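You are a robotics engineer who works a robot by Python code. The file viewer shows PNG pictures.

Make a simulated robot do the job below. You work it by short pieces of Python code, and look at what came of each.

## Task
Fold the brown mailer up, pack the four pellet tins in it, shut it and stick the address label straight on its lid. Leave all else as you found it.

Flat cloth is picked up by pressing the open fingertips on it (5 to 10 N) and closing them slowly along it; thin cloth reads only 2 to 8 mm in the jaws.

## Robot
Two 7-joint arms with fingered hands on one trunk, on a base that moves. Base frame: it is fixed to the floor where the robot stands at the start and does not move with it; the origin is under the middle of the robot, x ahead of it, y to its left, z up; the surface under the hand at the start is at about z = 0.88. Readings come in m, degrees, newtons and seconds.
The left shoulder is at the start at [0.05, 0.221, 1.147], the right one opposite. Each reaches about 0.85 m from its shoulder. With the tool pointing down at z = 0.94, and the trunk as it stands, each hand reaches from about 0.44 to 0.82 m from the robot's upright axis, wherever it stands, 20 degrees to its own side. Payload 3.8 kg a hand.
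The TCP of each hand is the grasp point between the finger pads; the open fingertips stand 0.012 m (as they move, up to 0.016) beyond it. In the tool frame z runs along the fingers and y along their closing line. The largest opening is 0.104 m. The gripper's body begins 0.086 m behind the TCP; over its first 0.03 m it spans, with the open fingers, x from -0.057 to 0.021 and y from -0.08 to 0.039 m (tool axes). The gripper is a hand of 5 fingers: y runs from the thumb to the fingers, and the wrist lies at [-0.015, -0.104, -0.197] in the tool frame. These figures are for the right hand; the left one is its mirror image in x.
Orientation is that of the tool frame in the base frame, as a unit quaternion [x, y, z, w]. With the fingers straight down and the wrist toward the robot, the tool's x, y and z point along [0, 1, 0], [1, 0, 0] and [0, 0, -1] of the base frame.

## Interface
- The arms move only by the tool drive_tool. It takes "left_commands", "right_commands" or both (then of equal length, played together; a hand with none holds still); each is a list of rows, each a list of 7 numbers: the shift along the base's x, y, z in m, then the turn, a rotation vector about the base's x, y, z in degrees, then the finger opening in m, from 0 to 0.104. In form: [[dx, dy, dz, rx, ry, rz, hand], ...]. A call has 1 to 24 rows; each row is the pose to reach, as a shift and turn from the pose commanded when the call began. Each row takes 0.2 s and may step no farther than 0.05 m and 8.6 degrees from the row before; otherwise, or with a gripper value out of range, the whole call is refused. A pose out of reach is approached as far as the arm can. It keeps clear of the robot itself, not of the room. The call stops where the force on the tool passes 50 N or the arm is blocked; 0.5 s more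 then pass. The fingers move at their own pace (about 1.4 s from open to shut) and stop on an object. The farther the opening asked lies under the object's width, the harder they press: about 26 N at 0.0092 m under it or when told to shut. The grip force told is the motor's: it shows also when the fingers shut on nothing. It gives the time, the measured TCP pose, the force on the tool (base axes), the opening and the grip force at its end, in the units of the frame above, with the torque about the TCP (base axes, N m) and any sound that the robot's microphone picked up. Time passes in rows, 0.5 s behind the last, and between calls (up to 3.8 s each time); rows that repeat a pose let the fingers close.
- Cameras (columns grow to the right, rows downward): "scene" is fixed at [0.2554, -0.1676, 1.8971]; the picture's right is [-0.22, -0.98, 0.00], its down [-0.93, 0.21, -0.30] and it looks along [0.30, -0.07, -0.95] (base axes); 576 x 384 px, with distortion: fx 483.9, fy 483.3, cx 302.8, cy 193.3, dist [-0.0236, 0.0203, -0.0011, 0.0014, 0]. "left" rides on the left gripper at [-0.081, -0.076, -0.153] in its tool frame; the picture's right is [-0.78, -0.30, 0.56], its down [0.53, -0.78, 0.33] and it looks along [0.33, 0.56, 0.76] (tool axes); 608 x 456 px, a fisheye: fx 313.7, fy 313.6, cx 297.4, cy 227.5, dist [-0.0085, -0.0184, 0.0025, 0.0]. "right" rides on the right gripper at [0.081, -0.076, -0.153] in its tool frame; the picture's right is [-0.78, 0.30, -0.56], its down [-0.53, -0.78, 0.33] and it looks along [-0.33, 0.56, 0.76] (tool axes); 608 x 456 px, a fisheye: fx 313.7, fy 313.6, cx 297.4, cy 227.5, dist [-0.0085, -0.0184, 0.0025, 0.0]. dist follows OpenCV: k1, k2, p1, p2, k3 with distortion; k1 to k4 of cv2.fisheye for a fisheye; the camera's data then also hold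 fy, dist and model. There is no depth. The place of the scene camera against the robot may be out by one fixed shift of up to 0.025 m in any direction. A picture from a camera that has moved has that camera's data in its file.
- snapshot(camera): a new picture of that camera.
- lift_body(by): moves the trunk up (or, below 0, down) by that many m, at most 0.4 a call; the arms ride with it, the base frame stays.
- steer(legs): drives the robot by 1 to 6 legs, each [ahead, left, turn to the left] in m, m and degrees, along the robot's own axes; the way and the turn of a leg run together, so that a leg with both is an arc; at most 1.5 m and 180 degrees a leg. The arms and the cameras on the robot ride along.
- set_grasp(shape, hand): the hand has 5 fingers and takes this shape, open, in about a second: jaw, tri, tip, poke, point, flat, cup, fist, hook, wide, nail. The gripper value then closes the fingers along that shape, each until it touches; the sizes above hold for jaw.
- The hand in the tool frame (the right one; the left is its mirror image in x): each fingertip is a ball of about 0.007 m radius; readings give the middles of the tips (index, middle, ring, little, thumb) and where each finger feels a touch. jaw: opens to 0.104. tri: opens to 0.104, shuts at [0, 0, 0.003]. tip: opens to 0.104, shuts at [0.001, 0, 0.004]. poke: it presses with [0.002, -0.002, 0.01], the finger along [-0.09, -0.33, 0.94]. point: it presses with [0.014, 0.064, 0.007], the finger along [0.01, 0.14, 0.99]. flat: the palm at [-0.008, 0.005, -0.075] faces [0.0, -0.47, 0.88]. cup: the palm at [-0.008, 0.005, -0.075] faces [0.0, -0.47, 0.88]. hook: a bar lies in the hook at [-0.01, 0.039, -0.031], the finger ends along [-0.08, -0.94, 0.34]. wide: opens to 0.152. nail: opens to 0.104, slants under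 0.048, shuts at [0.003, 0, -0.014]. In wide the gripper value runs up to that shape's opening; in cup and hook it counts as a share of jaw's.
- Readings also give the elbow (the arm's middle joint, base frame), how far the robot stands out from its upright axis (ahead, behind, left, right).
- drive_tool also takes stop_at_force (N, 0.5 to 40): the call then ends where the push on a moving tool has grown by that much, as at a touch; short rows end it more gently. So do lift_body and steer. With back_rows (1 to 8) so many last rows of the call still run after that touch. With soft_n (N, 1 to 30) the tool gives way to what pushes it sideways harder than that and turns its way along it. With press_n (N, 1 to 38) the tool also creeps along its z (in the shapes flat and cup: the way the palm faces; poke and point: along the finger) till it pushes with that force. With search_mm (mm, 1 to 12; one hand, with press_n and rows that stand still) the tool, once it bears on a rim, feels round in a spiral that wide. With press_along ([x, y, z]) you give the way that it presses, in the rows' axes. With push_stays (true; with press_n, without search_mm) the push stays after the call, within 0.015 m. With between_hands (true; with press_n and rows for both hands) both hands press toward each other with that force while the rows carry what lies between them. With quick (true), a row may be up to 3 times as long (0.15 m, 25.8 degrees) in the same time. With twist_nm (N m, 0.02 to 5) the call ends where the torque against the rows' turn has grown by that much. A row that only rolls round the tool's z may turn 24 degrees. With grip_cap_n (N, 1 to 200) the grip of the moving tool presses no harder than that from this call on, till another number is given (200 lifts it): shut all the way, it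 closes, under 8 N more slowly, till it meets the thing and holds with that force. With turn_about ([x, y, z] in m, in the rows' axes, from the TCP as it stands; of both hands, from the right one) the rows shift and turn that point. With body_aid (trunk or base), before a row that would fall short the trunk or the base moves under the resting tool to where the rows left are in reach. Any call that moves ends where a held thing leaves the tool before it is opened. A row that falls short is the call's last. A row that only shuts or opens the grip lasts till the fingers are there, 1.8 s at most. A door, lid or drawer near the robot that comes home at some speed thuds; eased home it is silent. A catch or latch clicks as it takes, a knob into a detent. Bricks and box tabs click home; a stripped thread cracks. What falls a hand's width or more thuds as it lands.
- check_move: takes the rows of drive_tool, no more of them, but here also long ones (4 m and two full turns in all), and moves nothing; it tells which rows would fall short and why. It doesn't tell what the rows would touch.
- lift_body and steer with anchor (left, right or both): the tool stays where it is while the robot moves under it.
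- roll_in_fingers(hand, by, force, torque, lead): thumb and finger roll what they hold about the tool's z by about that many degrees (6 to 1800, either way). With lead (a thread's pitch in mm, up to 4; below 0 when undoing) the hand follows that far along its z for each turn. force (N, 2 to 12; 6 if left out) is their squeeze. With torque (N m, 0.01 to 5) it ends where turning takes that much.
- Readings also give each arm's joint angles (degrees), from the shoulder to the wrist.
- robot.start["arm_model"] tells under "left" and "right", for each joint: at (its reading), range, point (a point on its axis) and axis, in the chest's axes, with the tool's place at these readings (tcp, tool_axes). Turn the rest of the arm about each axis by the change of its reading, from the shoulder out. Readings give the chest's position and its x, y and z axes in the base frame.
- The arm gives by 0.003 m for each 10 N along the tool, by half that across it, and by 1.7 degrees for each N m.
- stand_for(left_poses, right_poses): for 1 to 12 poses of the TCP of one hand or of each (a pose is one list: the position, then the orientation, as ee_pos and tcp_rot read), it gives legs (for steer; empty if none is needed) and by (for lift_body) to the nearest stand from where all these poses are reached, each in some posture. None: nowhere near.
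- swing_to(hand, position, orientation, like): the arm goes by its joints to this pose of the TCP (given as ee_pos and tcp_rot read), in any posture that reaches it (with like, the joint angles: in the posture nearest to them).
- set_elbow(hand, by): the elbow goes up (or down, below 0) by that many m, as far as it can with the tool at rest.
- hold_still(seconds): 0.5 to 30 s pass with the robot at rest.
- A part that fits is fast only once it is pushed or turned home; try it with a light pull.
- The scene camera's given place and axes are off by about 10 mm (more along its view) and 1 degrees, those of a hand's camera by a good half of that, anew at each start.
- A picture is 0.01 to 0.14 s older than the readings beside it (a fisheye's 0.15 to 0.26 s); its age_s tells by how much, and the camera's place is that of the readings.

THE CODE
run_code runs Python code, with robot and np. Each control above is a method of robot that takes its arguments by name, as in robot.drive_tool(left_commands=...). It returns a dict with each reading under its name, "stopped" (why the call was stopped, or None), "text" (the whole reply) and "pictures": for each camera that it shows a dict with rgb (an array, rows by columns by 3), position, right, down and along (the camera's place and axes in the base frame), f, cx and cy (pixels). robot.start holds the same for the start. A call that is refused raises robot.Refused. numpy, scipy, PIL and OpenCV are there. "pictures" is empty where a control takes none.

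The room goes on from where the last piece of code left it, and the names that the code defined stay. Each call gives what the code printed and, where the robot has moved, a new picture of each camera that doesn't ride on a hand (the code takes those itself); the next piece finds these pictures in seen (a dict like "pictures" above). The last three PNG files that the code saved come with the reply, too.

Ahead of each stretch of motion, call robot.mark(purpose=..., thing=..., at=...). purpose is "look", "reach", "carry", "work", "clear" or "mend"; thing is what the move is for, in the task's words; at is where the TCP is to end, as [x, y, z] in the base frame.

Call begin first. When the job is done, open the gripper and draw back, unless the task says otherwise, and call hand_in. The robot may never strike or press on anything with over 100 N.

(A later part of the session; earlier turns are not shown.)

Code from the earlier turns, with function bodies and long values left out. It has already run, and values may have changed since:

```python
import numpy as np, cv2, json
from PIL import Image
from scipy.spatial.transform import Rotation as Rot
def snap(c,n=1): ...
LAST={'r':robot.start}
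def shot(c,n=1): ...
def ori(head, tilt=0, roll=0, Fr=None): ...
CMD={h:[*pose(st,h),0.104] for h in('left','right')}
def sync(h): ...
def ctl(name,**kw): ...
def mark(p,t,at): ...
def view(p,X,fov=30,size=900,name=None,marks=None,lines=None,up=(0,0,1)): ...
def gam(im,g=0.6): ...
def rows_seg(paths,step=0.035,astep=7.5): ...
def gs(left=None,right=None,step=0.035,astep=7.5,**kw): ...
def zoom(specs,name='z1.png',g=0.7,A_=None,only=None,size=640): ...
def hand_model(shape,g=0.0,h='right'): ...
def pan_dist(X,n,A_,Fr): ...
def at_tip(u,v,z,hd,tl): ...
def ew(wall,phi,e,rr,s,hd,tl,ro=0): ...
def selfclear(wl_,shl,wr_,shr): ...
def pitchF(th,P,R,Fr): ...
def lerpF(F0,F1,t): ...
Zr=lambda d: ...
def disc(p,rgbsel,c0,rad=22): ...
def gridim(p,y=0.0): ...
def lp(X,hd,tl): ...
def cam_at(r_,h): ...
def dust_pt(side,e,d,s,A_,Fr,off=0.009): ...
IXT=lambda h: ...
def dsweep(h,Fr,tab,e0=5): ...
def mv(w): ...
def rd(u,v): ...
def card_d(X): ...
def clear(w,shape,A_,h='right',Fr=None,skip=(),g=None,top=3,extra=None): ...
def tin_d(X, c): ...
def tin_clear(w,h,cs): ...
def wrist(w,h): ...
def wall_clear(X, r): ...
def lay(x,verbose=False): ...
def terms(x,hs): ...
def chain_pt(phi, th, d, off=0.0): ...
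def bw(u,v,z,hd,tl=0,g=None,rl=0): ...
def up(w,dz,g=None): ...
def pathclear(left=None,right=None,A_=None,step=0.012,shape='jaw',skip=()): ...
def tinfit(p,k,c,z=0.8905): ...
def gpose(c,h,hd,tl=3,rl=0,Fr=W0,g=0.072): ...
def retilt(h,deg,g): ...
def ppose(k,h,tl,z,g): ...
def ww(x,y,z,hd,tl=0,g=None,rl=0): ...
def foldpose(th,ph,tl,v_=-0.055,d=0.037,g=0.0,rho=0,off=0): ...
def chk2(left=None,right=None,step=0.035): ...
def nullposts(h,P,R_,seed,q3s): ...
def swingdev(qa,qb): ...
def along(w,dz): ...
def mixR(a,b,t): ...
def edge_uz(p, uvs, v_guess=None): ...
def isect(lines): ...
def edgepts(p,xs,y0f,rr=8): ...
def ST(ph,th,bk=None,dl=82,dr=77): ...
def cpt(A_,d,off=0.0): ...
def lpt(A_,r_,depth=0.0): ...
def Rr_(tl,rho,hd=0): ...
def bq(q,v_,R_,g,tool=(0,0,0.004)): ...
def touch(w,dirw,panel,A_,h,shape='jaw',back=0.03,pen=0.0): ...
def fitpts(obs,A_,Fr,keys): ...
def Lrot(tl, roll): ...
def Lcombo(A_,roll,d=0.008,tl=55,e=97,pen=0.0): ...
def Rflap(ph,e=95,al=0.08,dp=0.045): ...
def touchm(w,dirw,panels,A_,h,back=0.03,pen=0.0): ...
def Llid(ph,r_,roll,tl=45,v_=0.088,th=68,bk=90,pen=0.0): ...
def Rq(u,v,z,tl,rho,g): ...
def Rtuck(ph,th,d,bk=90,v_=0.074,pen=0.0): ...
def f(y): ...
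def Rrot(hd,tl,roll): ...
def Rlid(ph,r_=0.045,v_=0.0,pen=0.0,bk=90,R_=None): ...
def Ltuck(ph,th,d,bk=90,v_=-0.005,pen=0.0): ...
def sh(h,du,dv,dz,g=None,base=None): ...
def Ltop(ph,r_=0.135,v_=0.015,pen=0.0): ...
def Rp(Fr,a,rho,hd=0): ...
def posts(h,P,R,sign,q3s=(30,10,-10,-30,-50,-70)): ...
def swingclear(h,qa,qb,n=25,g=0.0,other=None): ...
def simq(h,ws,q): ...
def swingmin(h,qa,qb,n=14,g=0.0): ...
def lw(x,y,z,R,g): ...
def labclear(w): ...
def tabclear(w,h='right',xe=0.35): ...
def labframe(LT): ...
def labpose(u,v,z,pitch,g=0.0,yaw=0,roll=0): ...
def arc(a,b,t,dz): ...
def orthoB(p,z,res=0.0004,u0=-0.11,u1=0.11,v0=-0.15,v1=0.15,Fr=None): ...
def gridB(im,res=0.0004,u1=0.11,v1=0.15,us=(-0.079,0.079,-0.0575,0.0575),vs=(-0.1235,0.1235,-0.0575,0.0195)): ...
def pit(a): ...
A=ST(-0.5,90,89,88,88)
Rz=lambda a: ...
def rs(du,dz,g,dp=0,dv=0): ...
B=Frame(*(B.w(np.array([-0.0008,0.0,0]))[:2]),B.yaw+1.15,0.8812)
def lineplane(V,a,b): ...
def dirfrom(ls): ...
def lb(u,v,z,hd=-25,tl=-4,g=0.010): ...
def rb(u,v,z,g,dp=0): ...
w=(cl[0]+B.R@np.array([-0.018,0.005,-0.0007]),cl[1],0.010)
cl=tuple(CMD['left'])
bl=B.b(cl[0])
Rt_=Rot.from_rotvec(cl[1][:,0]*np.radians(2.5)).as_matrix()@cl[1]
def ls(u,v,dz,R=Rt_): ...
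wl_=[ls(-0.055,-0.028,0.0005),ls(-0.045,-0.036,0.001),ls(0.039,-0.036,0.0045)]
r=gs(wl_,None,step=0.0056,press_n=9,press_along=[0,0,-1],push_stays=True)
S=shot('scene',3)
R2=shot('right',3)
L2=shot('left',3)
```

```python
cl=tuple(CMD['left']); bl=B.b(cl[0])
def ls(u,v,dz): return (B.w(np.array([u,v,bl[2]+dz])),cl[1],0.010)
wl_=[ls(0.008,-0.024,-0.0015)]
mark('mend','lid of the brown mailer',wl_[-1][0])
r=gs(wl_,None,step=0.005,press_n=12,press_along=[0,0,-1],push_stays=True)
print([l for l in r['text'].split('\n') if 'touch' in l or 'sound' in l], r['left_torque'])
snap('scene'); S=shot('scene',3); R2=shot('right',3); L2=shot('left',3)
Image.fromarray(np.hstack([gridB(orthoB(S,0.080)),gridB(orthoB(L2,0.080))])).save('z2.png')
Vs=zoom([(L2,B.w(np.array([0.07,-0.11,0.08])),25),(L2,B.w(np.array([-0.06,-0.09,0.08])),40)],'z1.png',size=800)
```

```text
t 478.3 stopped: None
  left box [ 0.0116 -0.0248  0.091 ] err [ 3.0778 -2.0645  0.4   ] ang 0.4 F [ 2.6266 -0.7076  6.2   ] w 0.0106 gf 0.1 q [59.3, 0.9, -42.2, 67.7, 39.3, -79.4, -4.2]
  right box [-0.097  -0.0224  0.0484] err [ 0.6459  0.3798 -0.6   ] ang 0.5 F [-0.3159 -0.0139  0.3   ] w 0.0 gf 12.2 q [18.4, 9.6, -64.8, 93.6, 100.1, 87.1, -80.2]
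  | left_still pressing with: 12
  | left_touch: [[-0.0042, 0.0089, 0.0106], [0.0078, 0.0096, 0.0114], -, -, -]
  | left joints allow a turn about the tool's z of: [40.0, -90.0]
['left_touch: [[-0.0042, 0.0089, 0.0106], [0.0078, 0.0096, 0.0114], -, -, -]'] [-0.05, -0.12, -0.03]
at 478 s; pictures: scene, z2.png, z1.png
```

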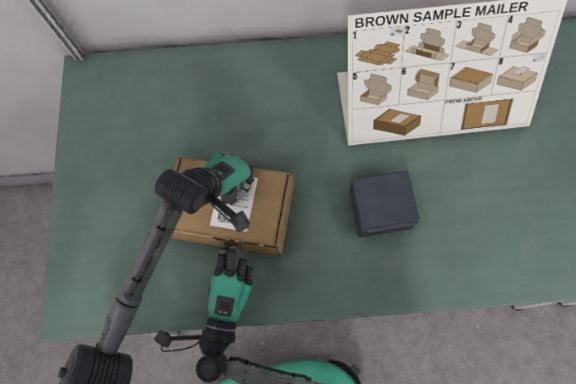

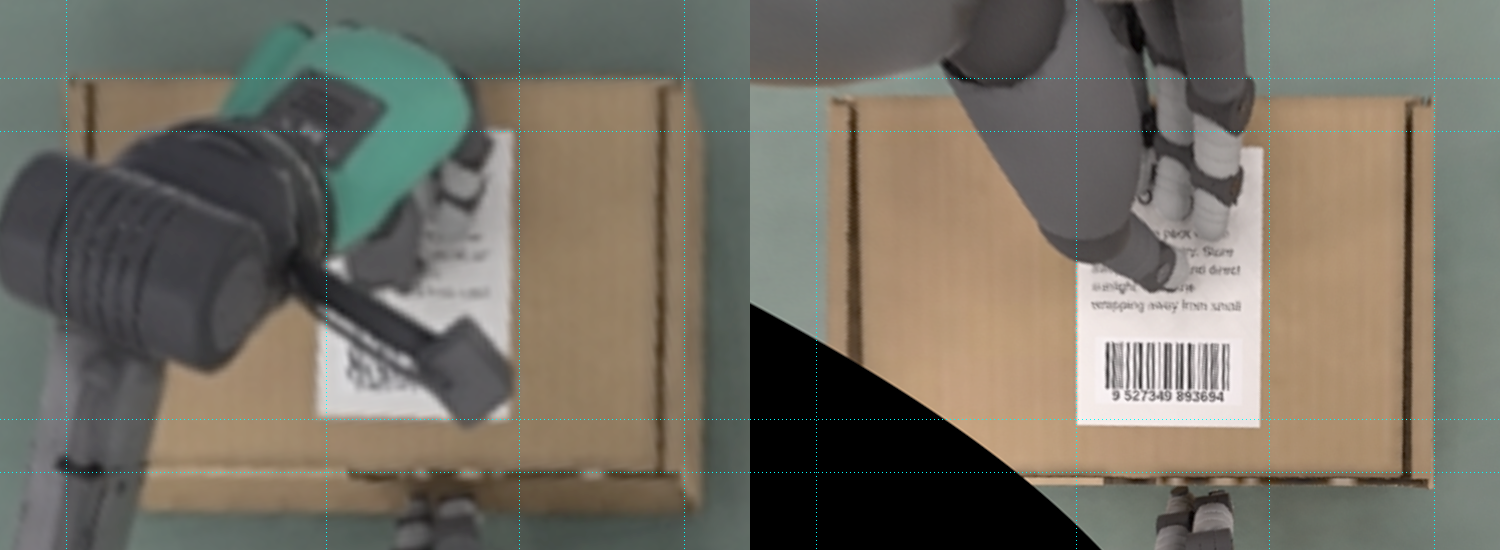

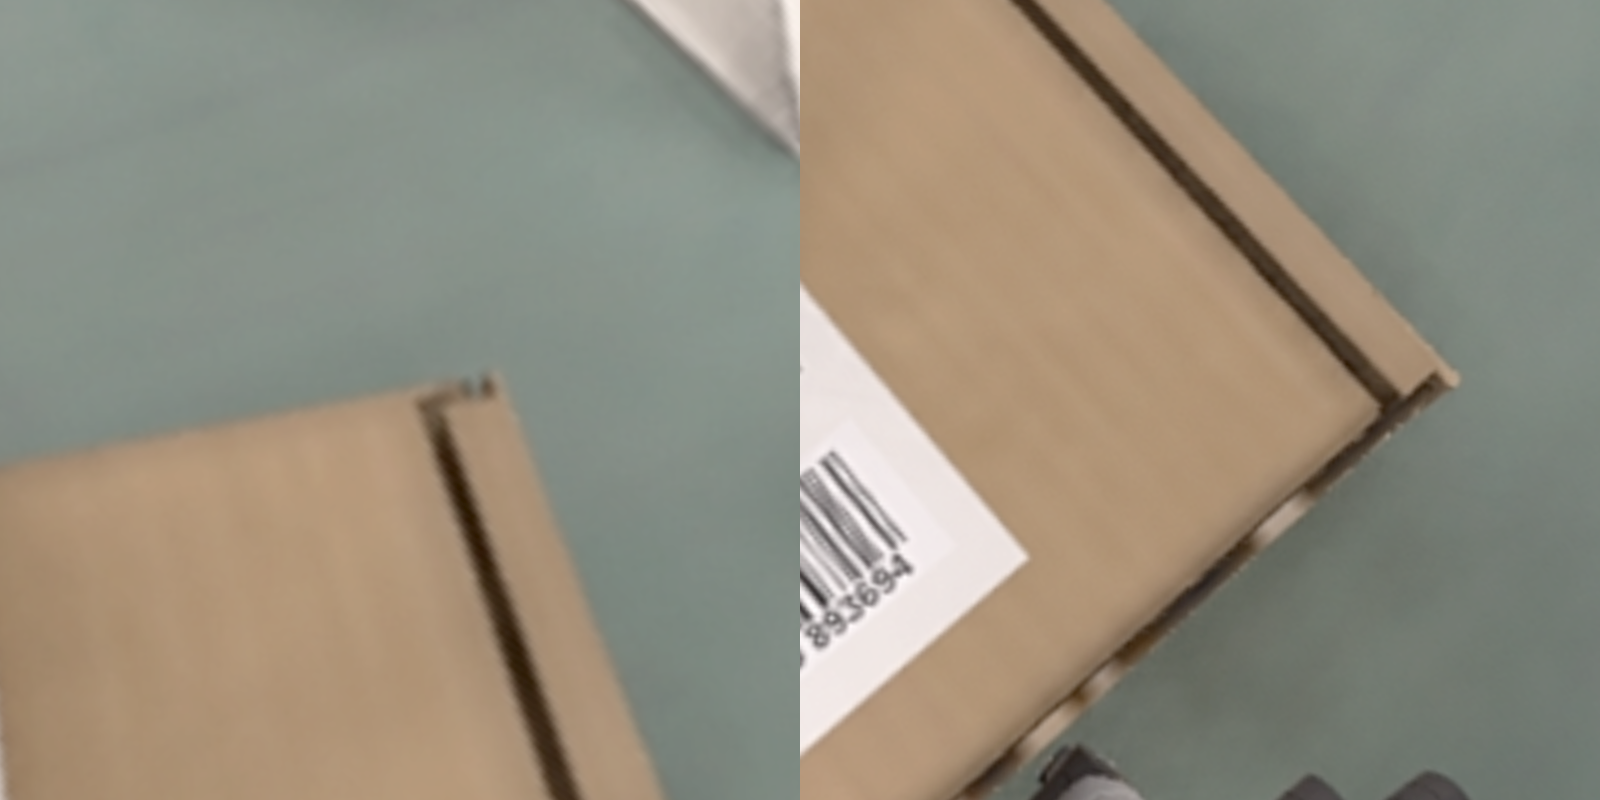

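```python
sync('left'); CMD['left'][0]=CMD['left'][0]-np.array([0,0,0.004])
cl=tuple(CMD['left']); c0=tuple(CMD['right'])
wl_=[up(cl,0.03,0.012),(B.w(np.array([-0.02,0.05,0.17])),ori(-28,2,0,B),0.05),(np.array([0.53,0.13,1.09]),ori(-30,10,0,B),0.09)]
wr_=[(c0[0]+B.R@np.array([-0.022,-0.008,0.012]),c0[1],0.0),(np.array([0.445,-0.13,0.985]),Rz(10)@c0[1],0.04),(np.array([0.425,-0.225,1.02]),Rz(22)@c0[1],0.09)]
pathclear(wl_,wr_,A,step=0.012); ok=chk2(wl_,wr_); print(ok)
simq('left',wl_,np.array(LAST['r']['left_joint angles'])); simq('right',wr_,np.array(LAST['r']['right_joint angles']))
print([clear(w,'jaw',A,'right',B,top=2) for w in rows_seg({'right':wr_},0.02)['right']])
```

```text
left 26 [(4, 'lid', 'tip1', 0), (34, 'back', 'tip2', 0), (66, 'dustR', 'tip0', 0), (66, 'tuck', 'thtip', 0), (69, 'inR', 'fing0', 0), (70, 'front', 'thtip', 0), (89, 'inL', 'thtip', 14)]
right 26 [(10, 'front', 'tip0', 0), (15, 'tuck', 'tip0', 0), (18, 'table', 'body', 0), (20, 'lid', 'tip0', 0), (27, 'inR', 'tip2', 7), (27, 'sideR', 'tip2', 7), (27, 'topR', 'tip2', 7)]
self (85, 'thtip', 'tip0', 0)
every row is in reach
[ 0.599 -0.088  0.998] [ 62.   0. -41.  68.  40. -82.  -4.] 0.0000 [0.31 0.18 1.1 ]
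[ 0.596 -0.007  1.051] [ 57.  13. -32.  85.  48. -85. -10.] 0.0000 [0.3  0.24 1.08]
[0.53 0.13 1.09] [ 41.  32. -12. 108.  65. -90. -16.] 0.0000 [0.23 0.34 1.05]
[ 0.474 -0.047  0.942] [ 16.  11. -66.  99.  99.  89. -84.] 0.0000 [ 0.12 -0.28  0.95]
[ 0.445 -0.13   0.985] [ 11.  37. -63. 126. 106.  81. -84.] 0.0000 [ 0.09 -0.4   0.99]
[ 0.425 -0.225  1.02 ] [  6.  74. -55. 142. 114.  72. -61.] 0.0000 [ 0.07 -0.52  1.13]
[[(14, 'front', 'tip0'), (18, 'tuck', 'tip0')], [(25, 'front', 'tip0'), (26, 'table', 'body')], [(22, 'front', 'tip1'), (27, 'tuck', 'tip1')], [(21, 'front', 'tip1'), (25, 'tuck', 'tip1')], [(24, 'front', 'tip1'), (27, 'sideR', 'tip2')], [(31, 'front', 'tip1'), (32, 'inR', 'tip1')], [(40, 'sideR', 'tip1'), (41, 'front', 'thtip')], [(41, 'sideR', 'thtip'), (42, 'front', 'thtip')], [(46, 'sideR', 'thtip'), (48, 'front', 'thtip')], [(55, 'sideR', 'thtip'), (58, 'earFR', 'thtip')], [(67, 'sideR', 'thtip'), (69, 'topR', 'thtip')], [(80, 'sideR', 'thtip'), (83, 'earFR', 'thtip')], [(87, 'table', 'thtip'), (95, 'sideR', 'thtip')]]
at 478 s; pictures: scene
```

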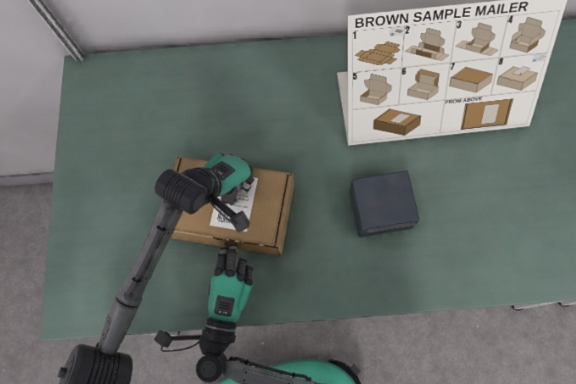

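```python
wr_=[(c0[0]+B.R@np.array([-0.022,-0.008,0.012]),c0[1],0.0),(np.array([0.445,-0.14,0.975]),Rz(15)@c0[1],0.04),(np.array([0.425,-0.245,1.0]),Rz(35)@c0[1],0.09)]
pathclear(wl_,wr_,A,step=0.012); ok=chk2(wl_,wr_); print(ok); q_=simq('right',wr_,np.array(LAST['r']['right_joint angles']))
if ok.startswith('every row') and q_[3]<138:
    mark('clear','brown mailer',wl_[-1][0])
    r=gs(wl_,wr_,step=[0.014,0.03,0.032])
    print([l for l in r['text'].split('\n') if 'touch' in l or 'sound' in l])
    snap('scene'); S=shot('scene',4); R2=shot('right',3); L2=shot('left',3)
    Image.fromarray(np.hstack([gridB(orthoB(S,0.080)),gridB(orthoB(L2,0.080))])).save('z2.png')
    Vs=zoom([(L2,B.w(np.array([0.0,0.0,0.06])),60),(R2,B.w(np.array([0.0,0.0,0.06])),45)],'z1.png',size=900)
    Image.fromarray(S['rgb']).resize((1152,768),Image.LANCZOS).save('c.png')
```

```text
left 26 [(4, 'lid', 'tip1', 0), (34, 'back', 'tip2', 0), (66, 'dustR', 'tip0', 0), (66, 'tuck', 'thtip', 0), (69, 'inR', 'fing0', 0), (70, 'front', 'thtip', 0), (89, 'inL', 'thtip', 14)]
right 26 [(10, 'front', 'tip0', 0), (15, 'tuck', 'tip0', 0), (18, 'table', 'body', 0), (19, 'sideR', 'tip2', 8), (20, 'lid', 'tip0', 0), (21, 'inR', 'tip2', 7), (21, 'topR', 'tip2', 7)]
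self (85, 'thtip', 'tip0', 0)
every row is in reach
[ 0.474 -0.047  0.942] [ 16.  11. -66.  99.  99.  89. -84.] 0.0000 [ 0.12 -0.28  0.95]
[ 0.445 -0.14   0.975] [ 11.  43. -63. 127. 107.  76. -78.] 0.0000 [ 0.09 -0.43  1.01]
[ 0.425 -0.245  1.   ] [  8.  87. -58. 136. 103.  61. -38.] 0.0000 [ 0.06 -0.54  1.19]
t 481.6 stopped: None
  left box [-0.1322  0.1546  0.2078] err [-1.2  0.8 -1. ] ang 0.9 F [ 0.0854 -0.5027 -0.3   ] w 0.0914 gf 0.0 q [43.2, 38.4, -17.4, 108.6, 69.4, -84.8, -13.6]
  right box [-0.096  -0.2329  0.1194] err [-1.   1.   0.6] ang 0.3 F [ 0.1948  0.61   -0.5   ] w 0.0894 gf 0.1 q [6.6, 86.6, -57.0, 136.2, 103.3, 61.1, -37.6]
  | left joints allow a turn about the tool's z of: [160.0, -170.0]
  | right joints allow a turn about the tool's z of: [40.0, -160.0]
[]
at 482 s; pictures: scene, z2.png, z1.png, c.png
```

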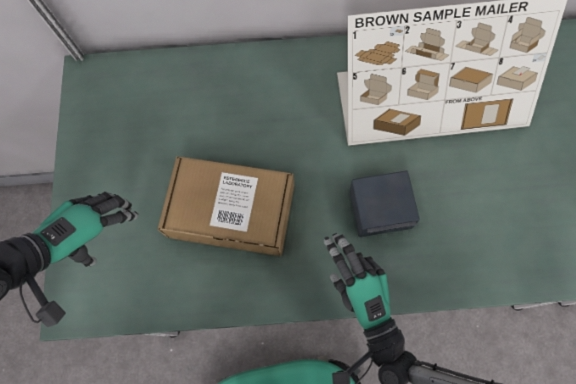

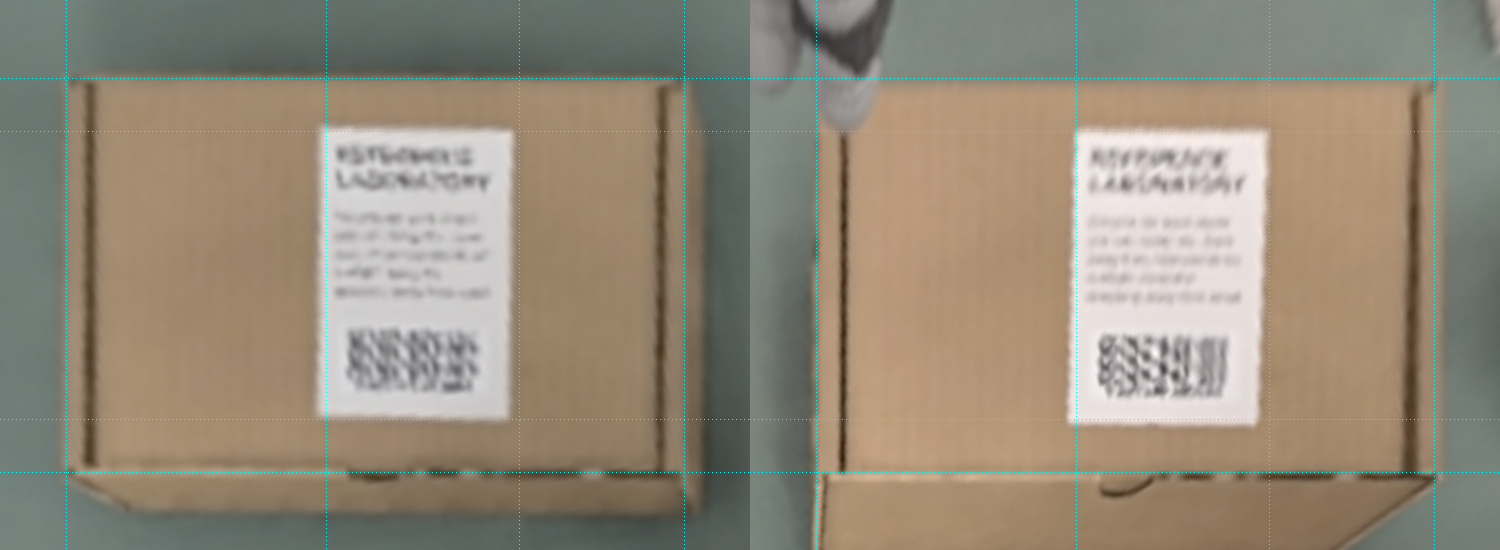

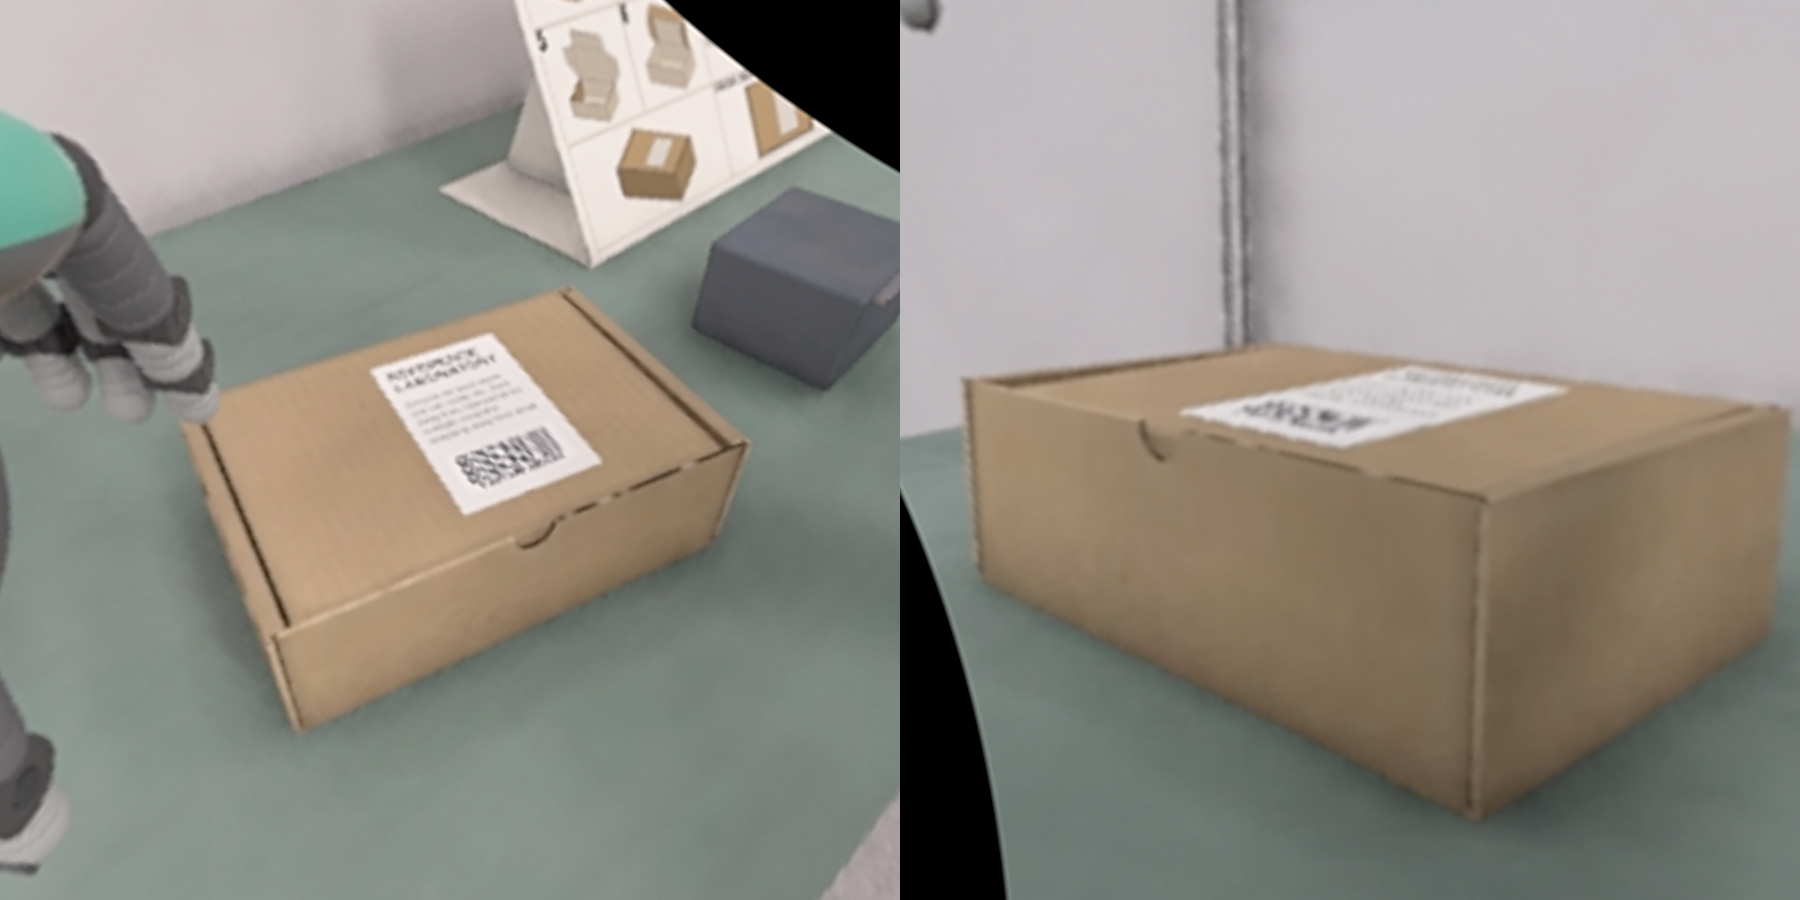

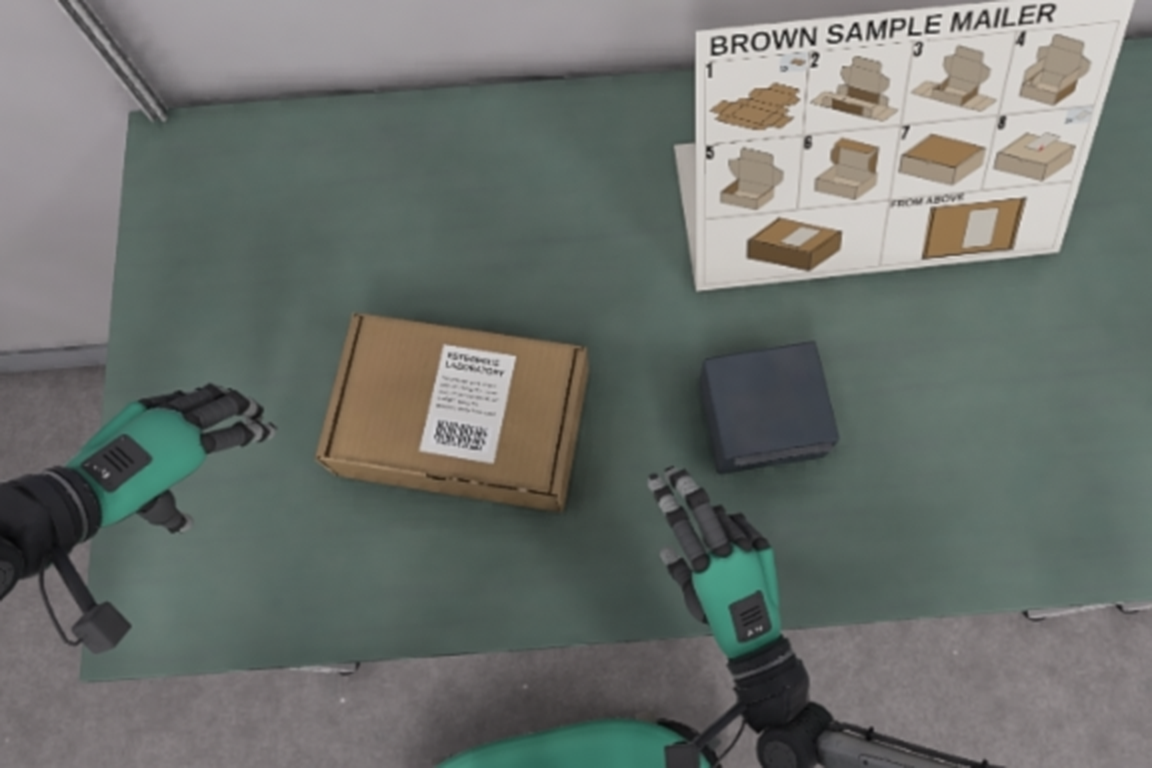

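```python
Ra_=shot('right',4); La_=shot('left',4)
r=ctl('hold_still',seconds=5)
snap('scene'); S=shot('scene',6); R2=shot('right',4); L2=shot('left',4)
im=orthoB(S,0.080,res=0.0002).astype(float); m=(im.min(2)>165).astype(np.uint8)
cn=max(cv2.findContours(m,cv2.RETR_EXTERNAL,cv2.CHAIN_APPROX_NONE)[0],key=cv2.contourArea); rc=cv2.minAreaRect(cn)
print('label centre u,v',round(0.11-rc[0][1]*0.0002,4),round(0.15-rc[0][0]*0.0002,4),'size',np.round(np.array(rc[1])*0.0002,4),'angle',round(((rc[2]+45)%90)-45,2))
g=im.mean(2)
for nm_,c0_,c1_ in (('left lid edge',160,200),('right lid edge',1300,1340)):
    rows_=np.arange(220,880,20); cs=[c0_+np.argmin(cv2.blur(g,(5,15))[r_,c0_:c1_]) for r_ in rows_]; print(nm_,round(-np.degrees(np.arctan(np.polyfit(rows_,cs,1)[0])),2))
c=B.w(np.array([-0.06,-0.02,0.075]))
a1=view(Ra_,c,fov=28,size=600)['rgb']; a2=view(R2,c,fov=28,size=600)['rgb']; Image.fromarray(np.hstack([gam(a1,0.7),gam(a2,0.7)])).save('z1.png')
s0=robot.start['pictures']['scene']['rgb']
Image.fromarray(np.hstack([s0,S['rgb'].astype(np.uint8)])).resize((1728,576),Image.LANCZOS).save('c.png')
```

```text
t 486.6 stopped: None
  left box [-0.1318  0.1546  0.2075] err [-0.9  0.6 -1.3] ang 0.9 F [ 0.2225 -0.0219 -0.3   ] w 0.0908 gf 0.1 q [43.2, 38.4, -17.4, 108.6, 69.4, -84.7, -13.6]
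  right box [-0.0958 -0.233   0.1192] err [-0.8  0.8  0.4] ang 0.3 F [-0.0795 -0.3517  0.6   ] w 0.0894 gf 0.0 q [6.6, 86.6, -57.0, 136.2, 103.3, 61.1, -37.7]
  | left_mean force: [0.03, 0.14, -0.07]
  | right_mean force: [0.09, -0.05, -0.06]
label centre u,v 0.001 -0.0155 size [0.0758 0.1143] angle 1.02
left lid edge 0.05
right lid edge 0.42
at 487 s; pictures: scene, z1.png, c.png
```

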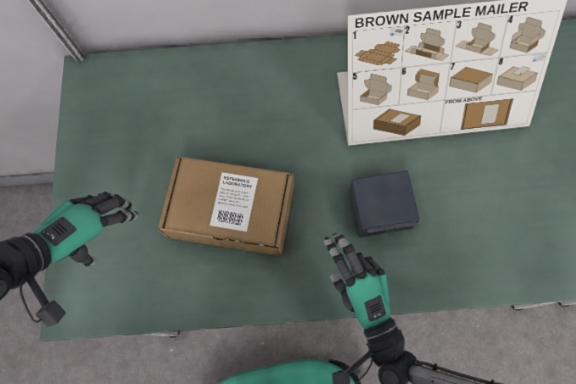

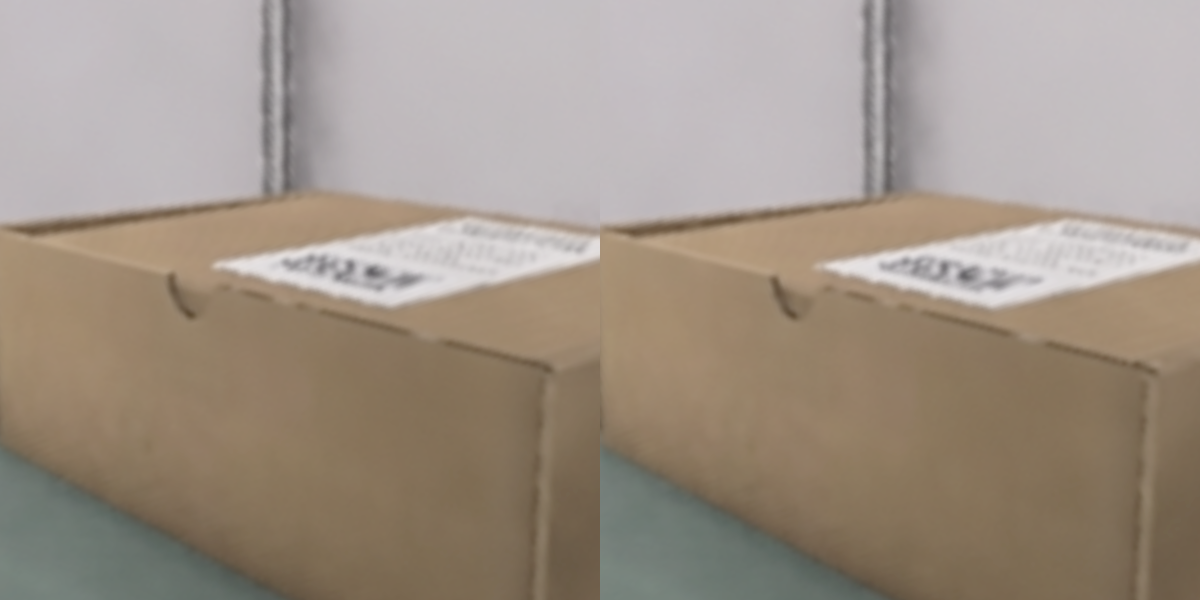

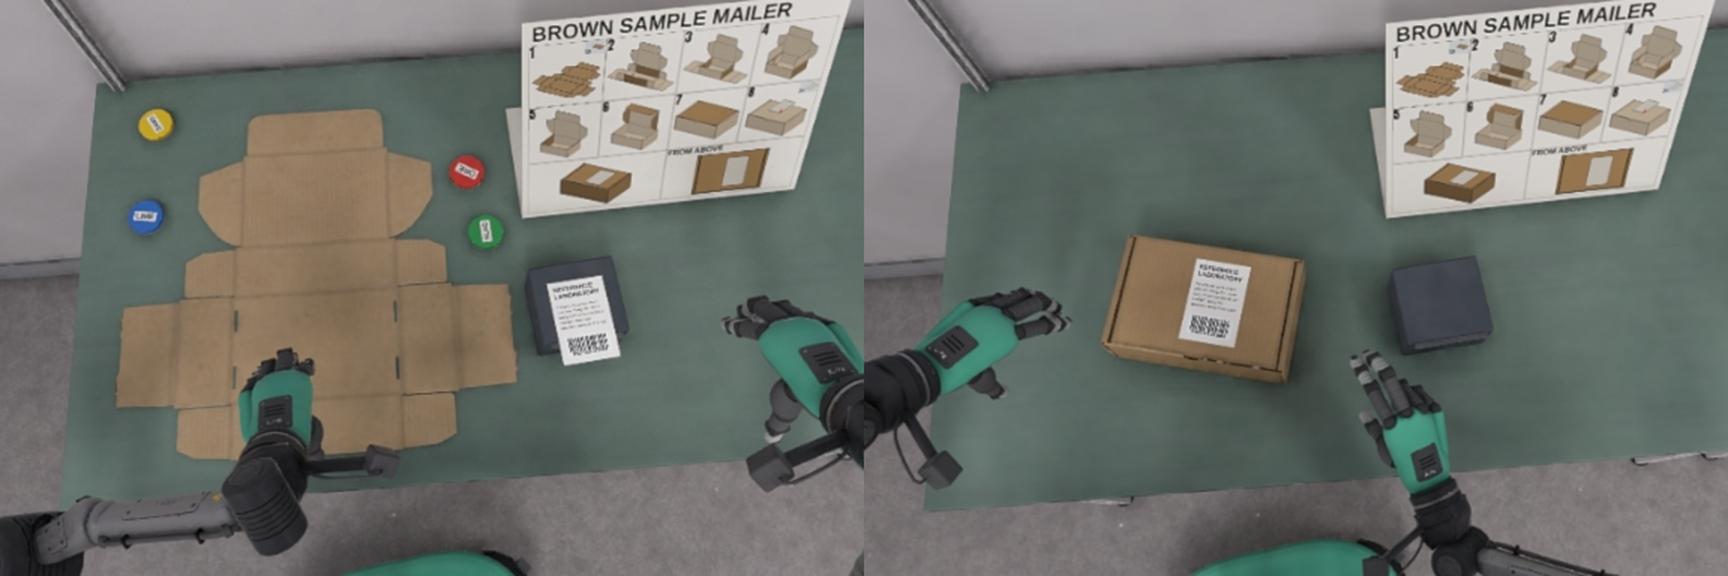

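Request:
hand_in()

```text
Handed in.
```

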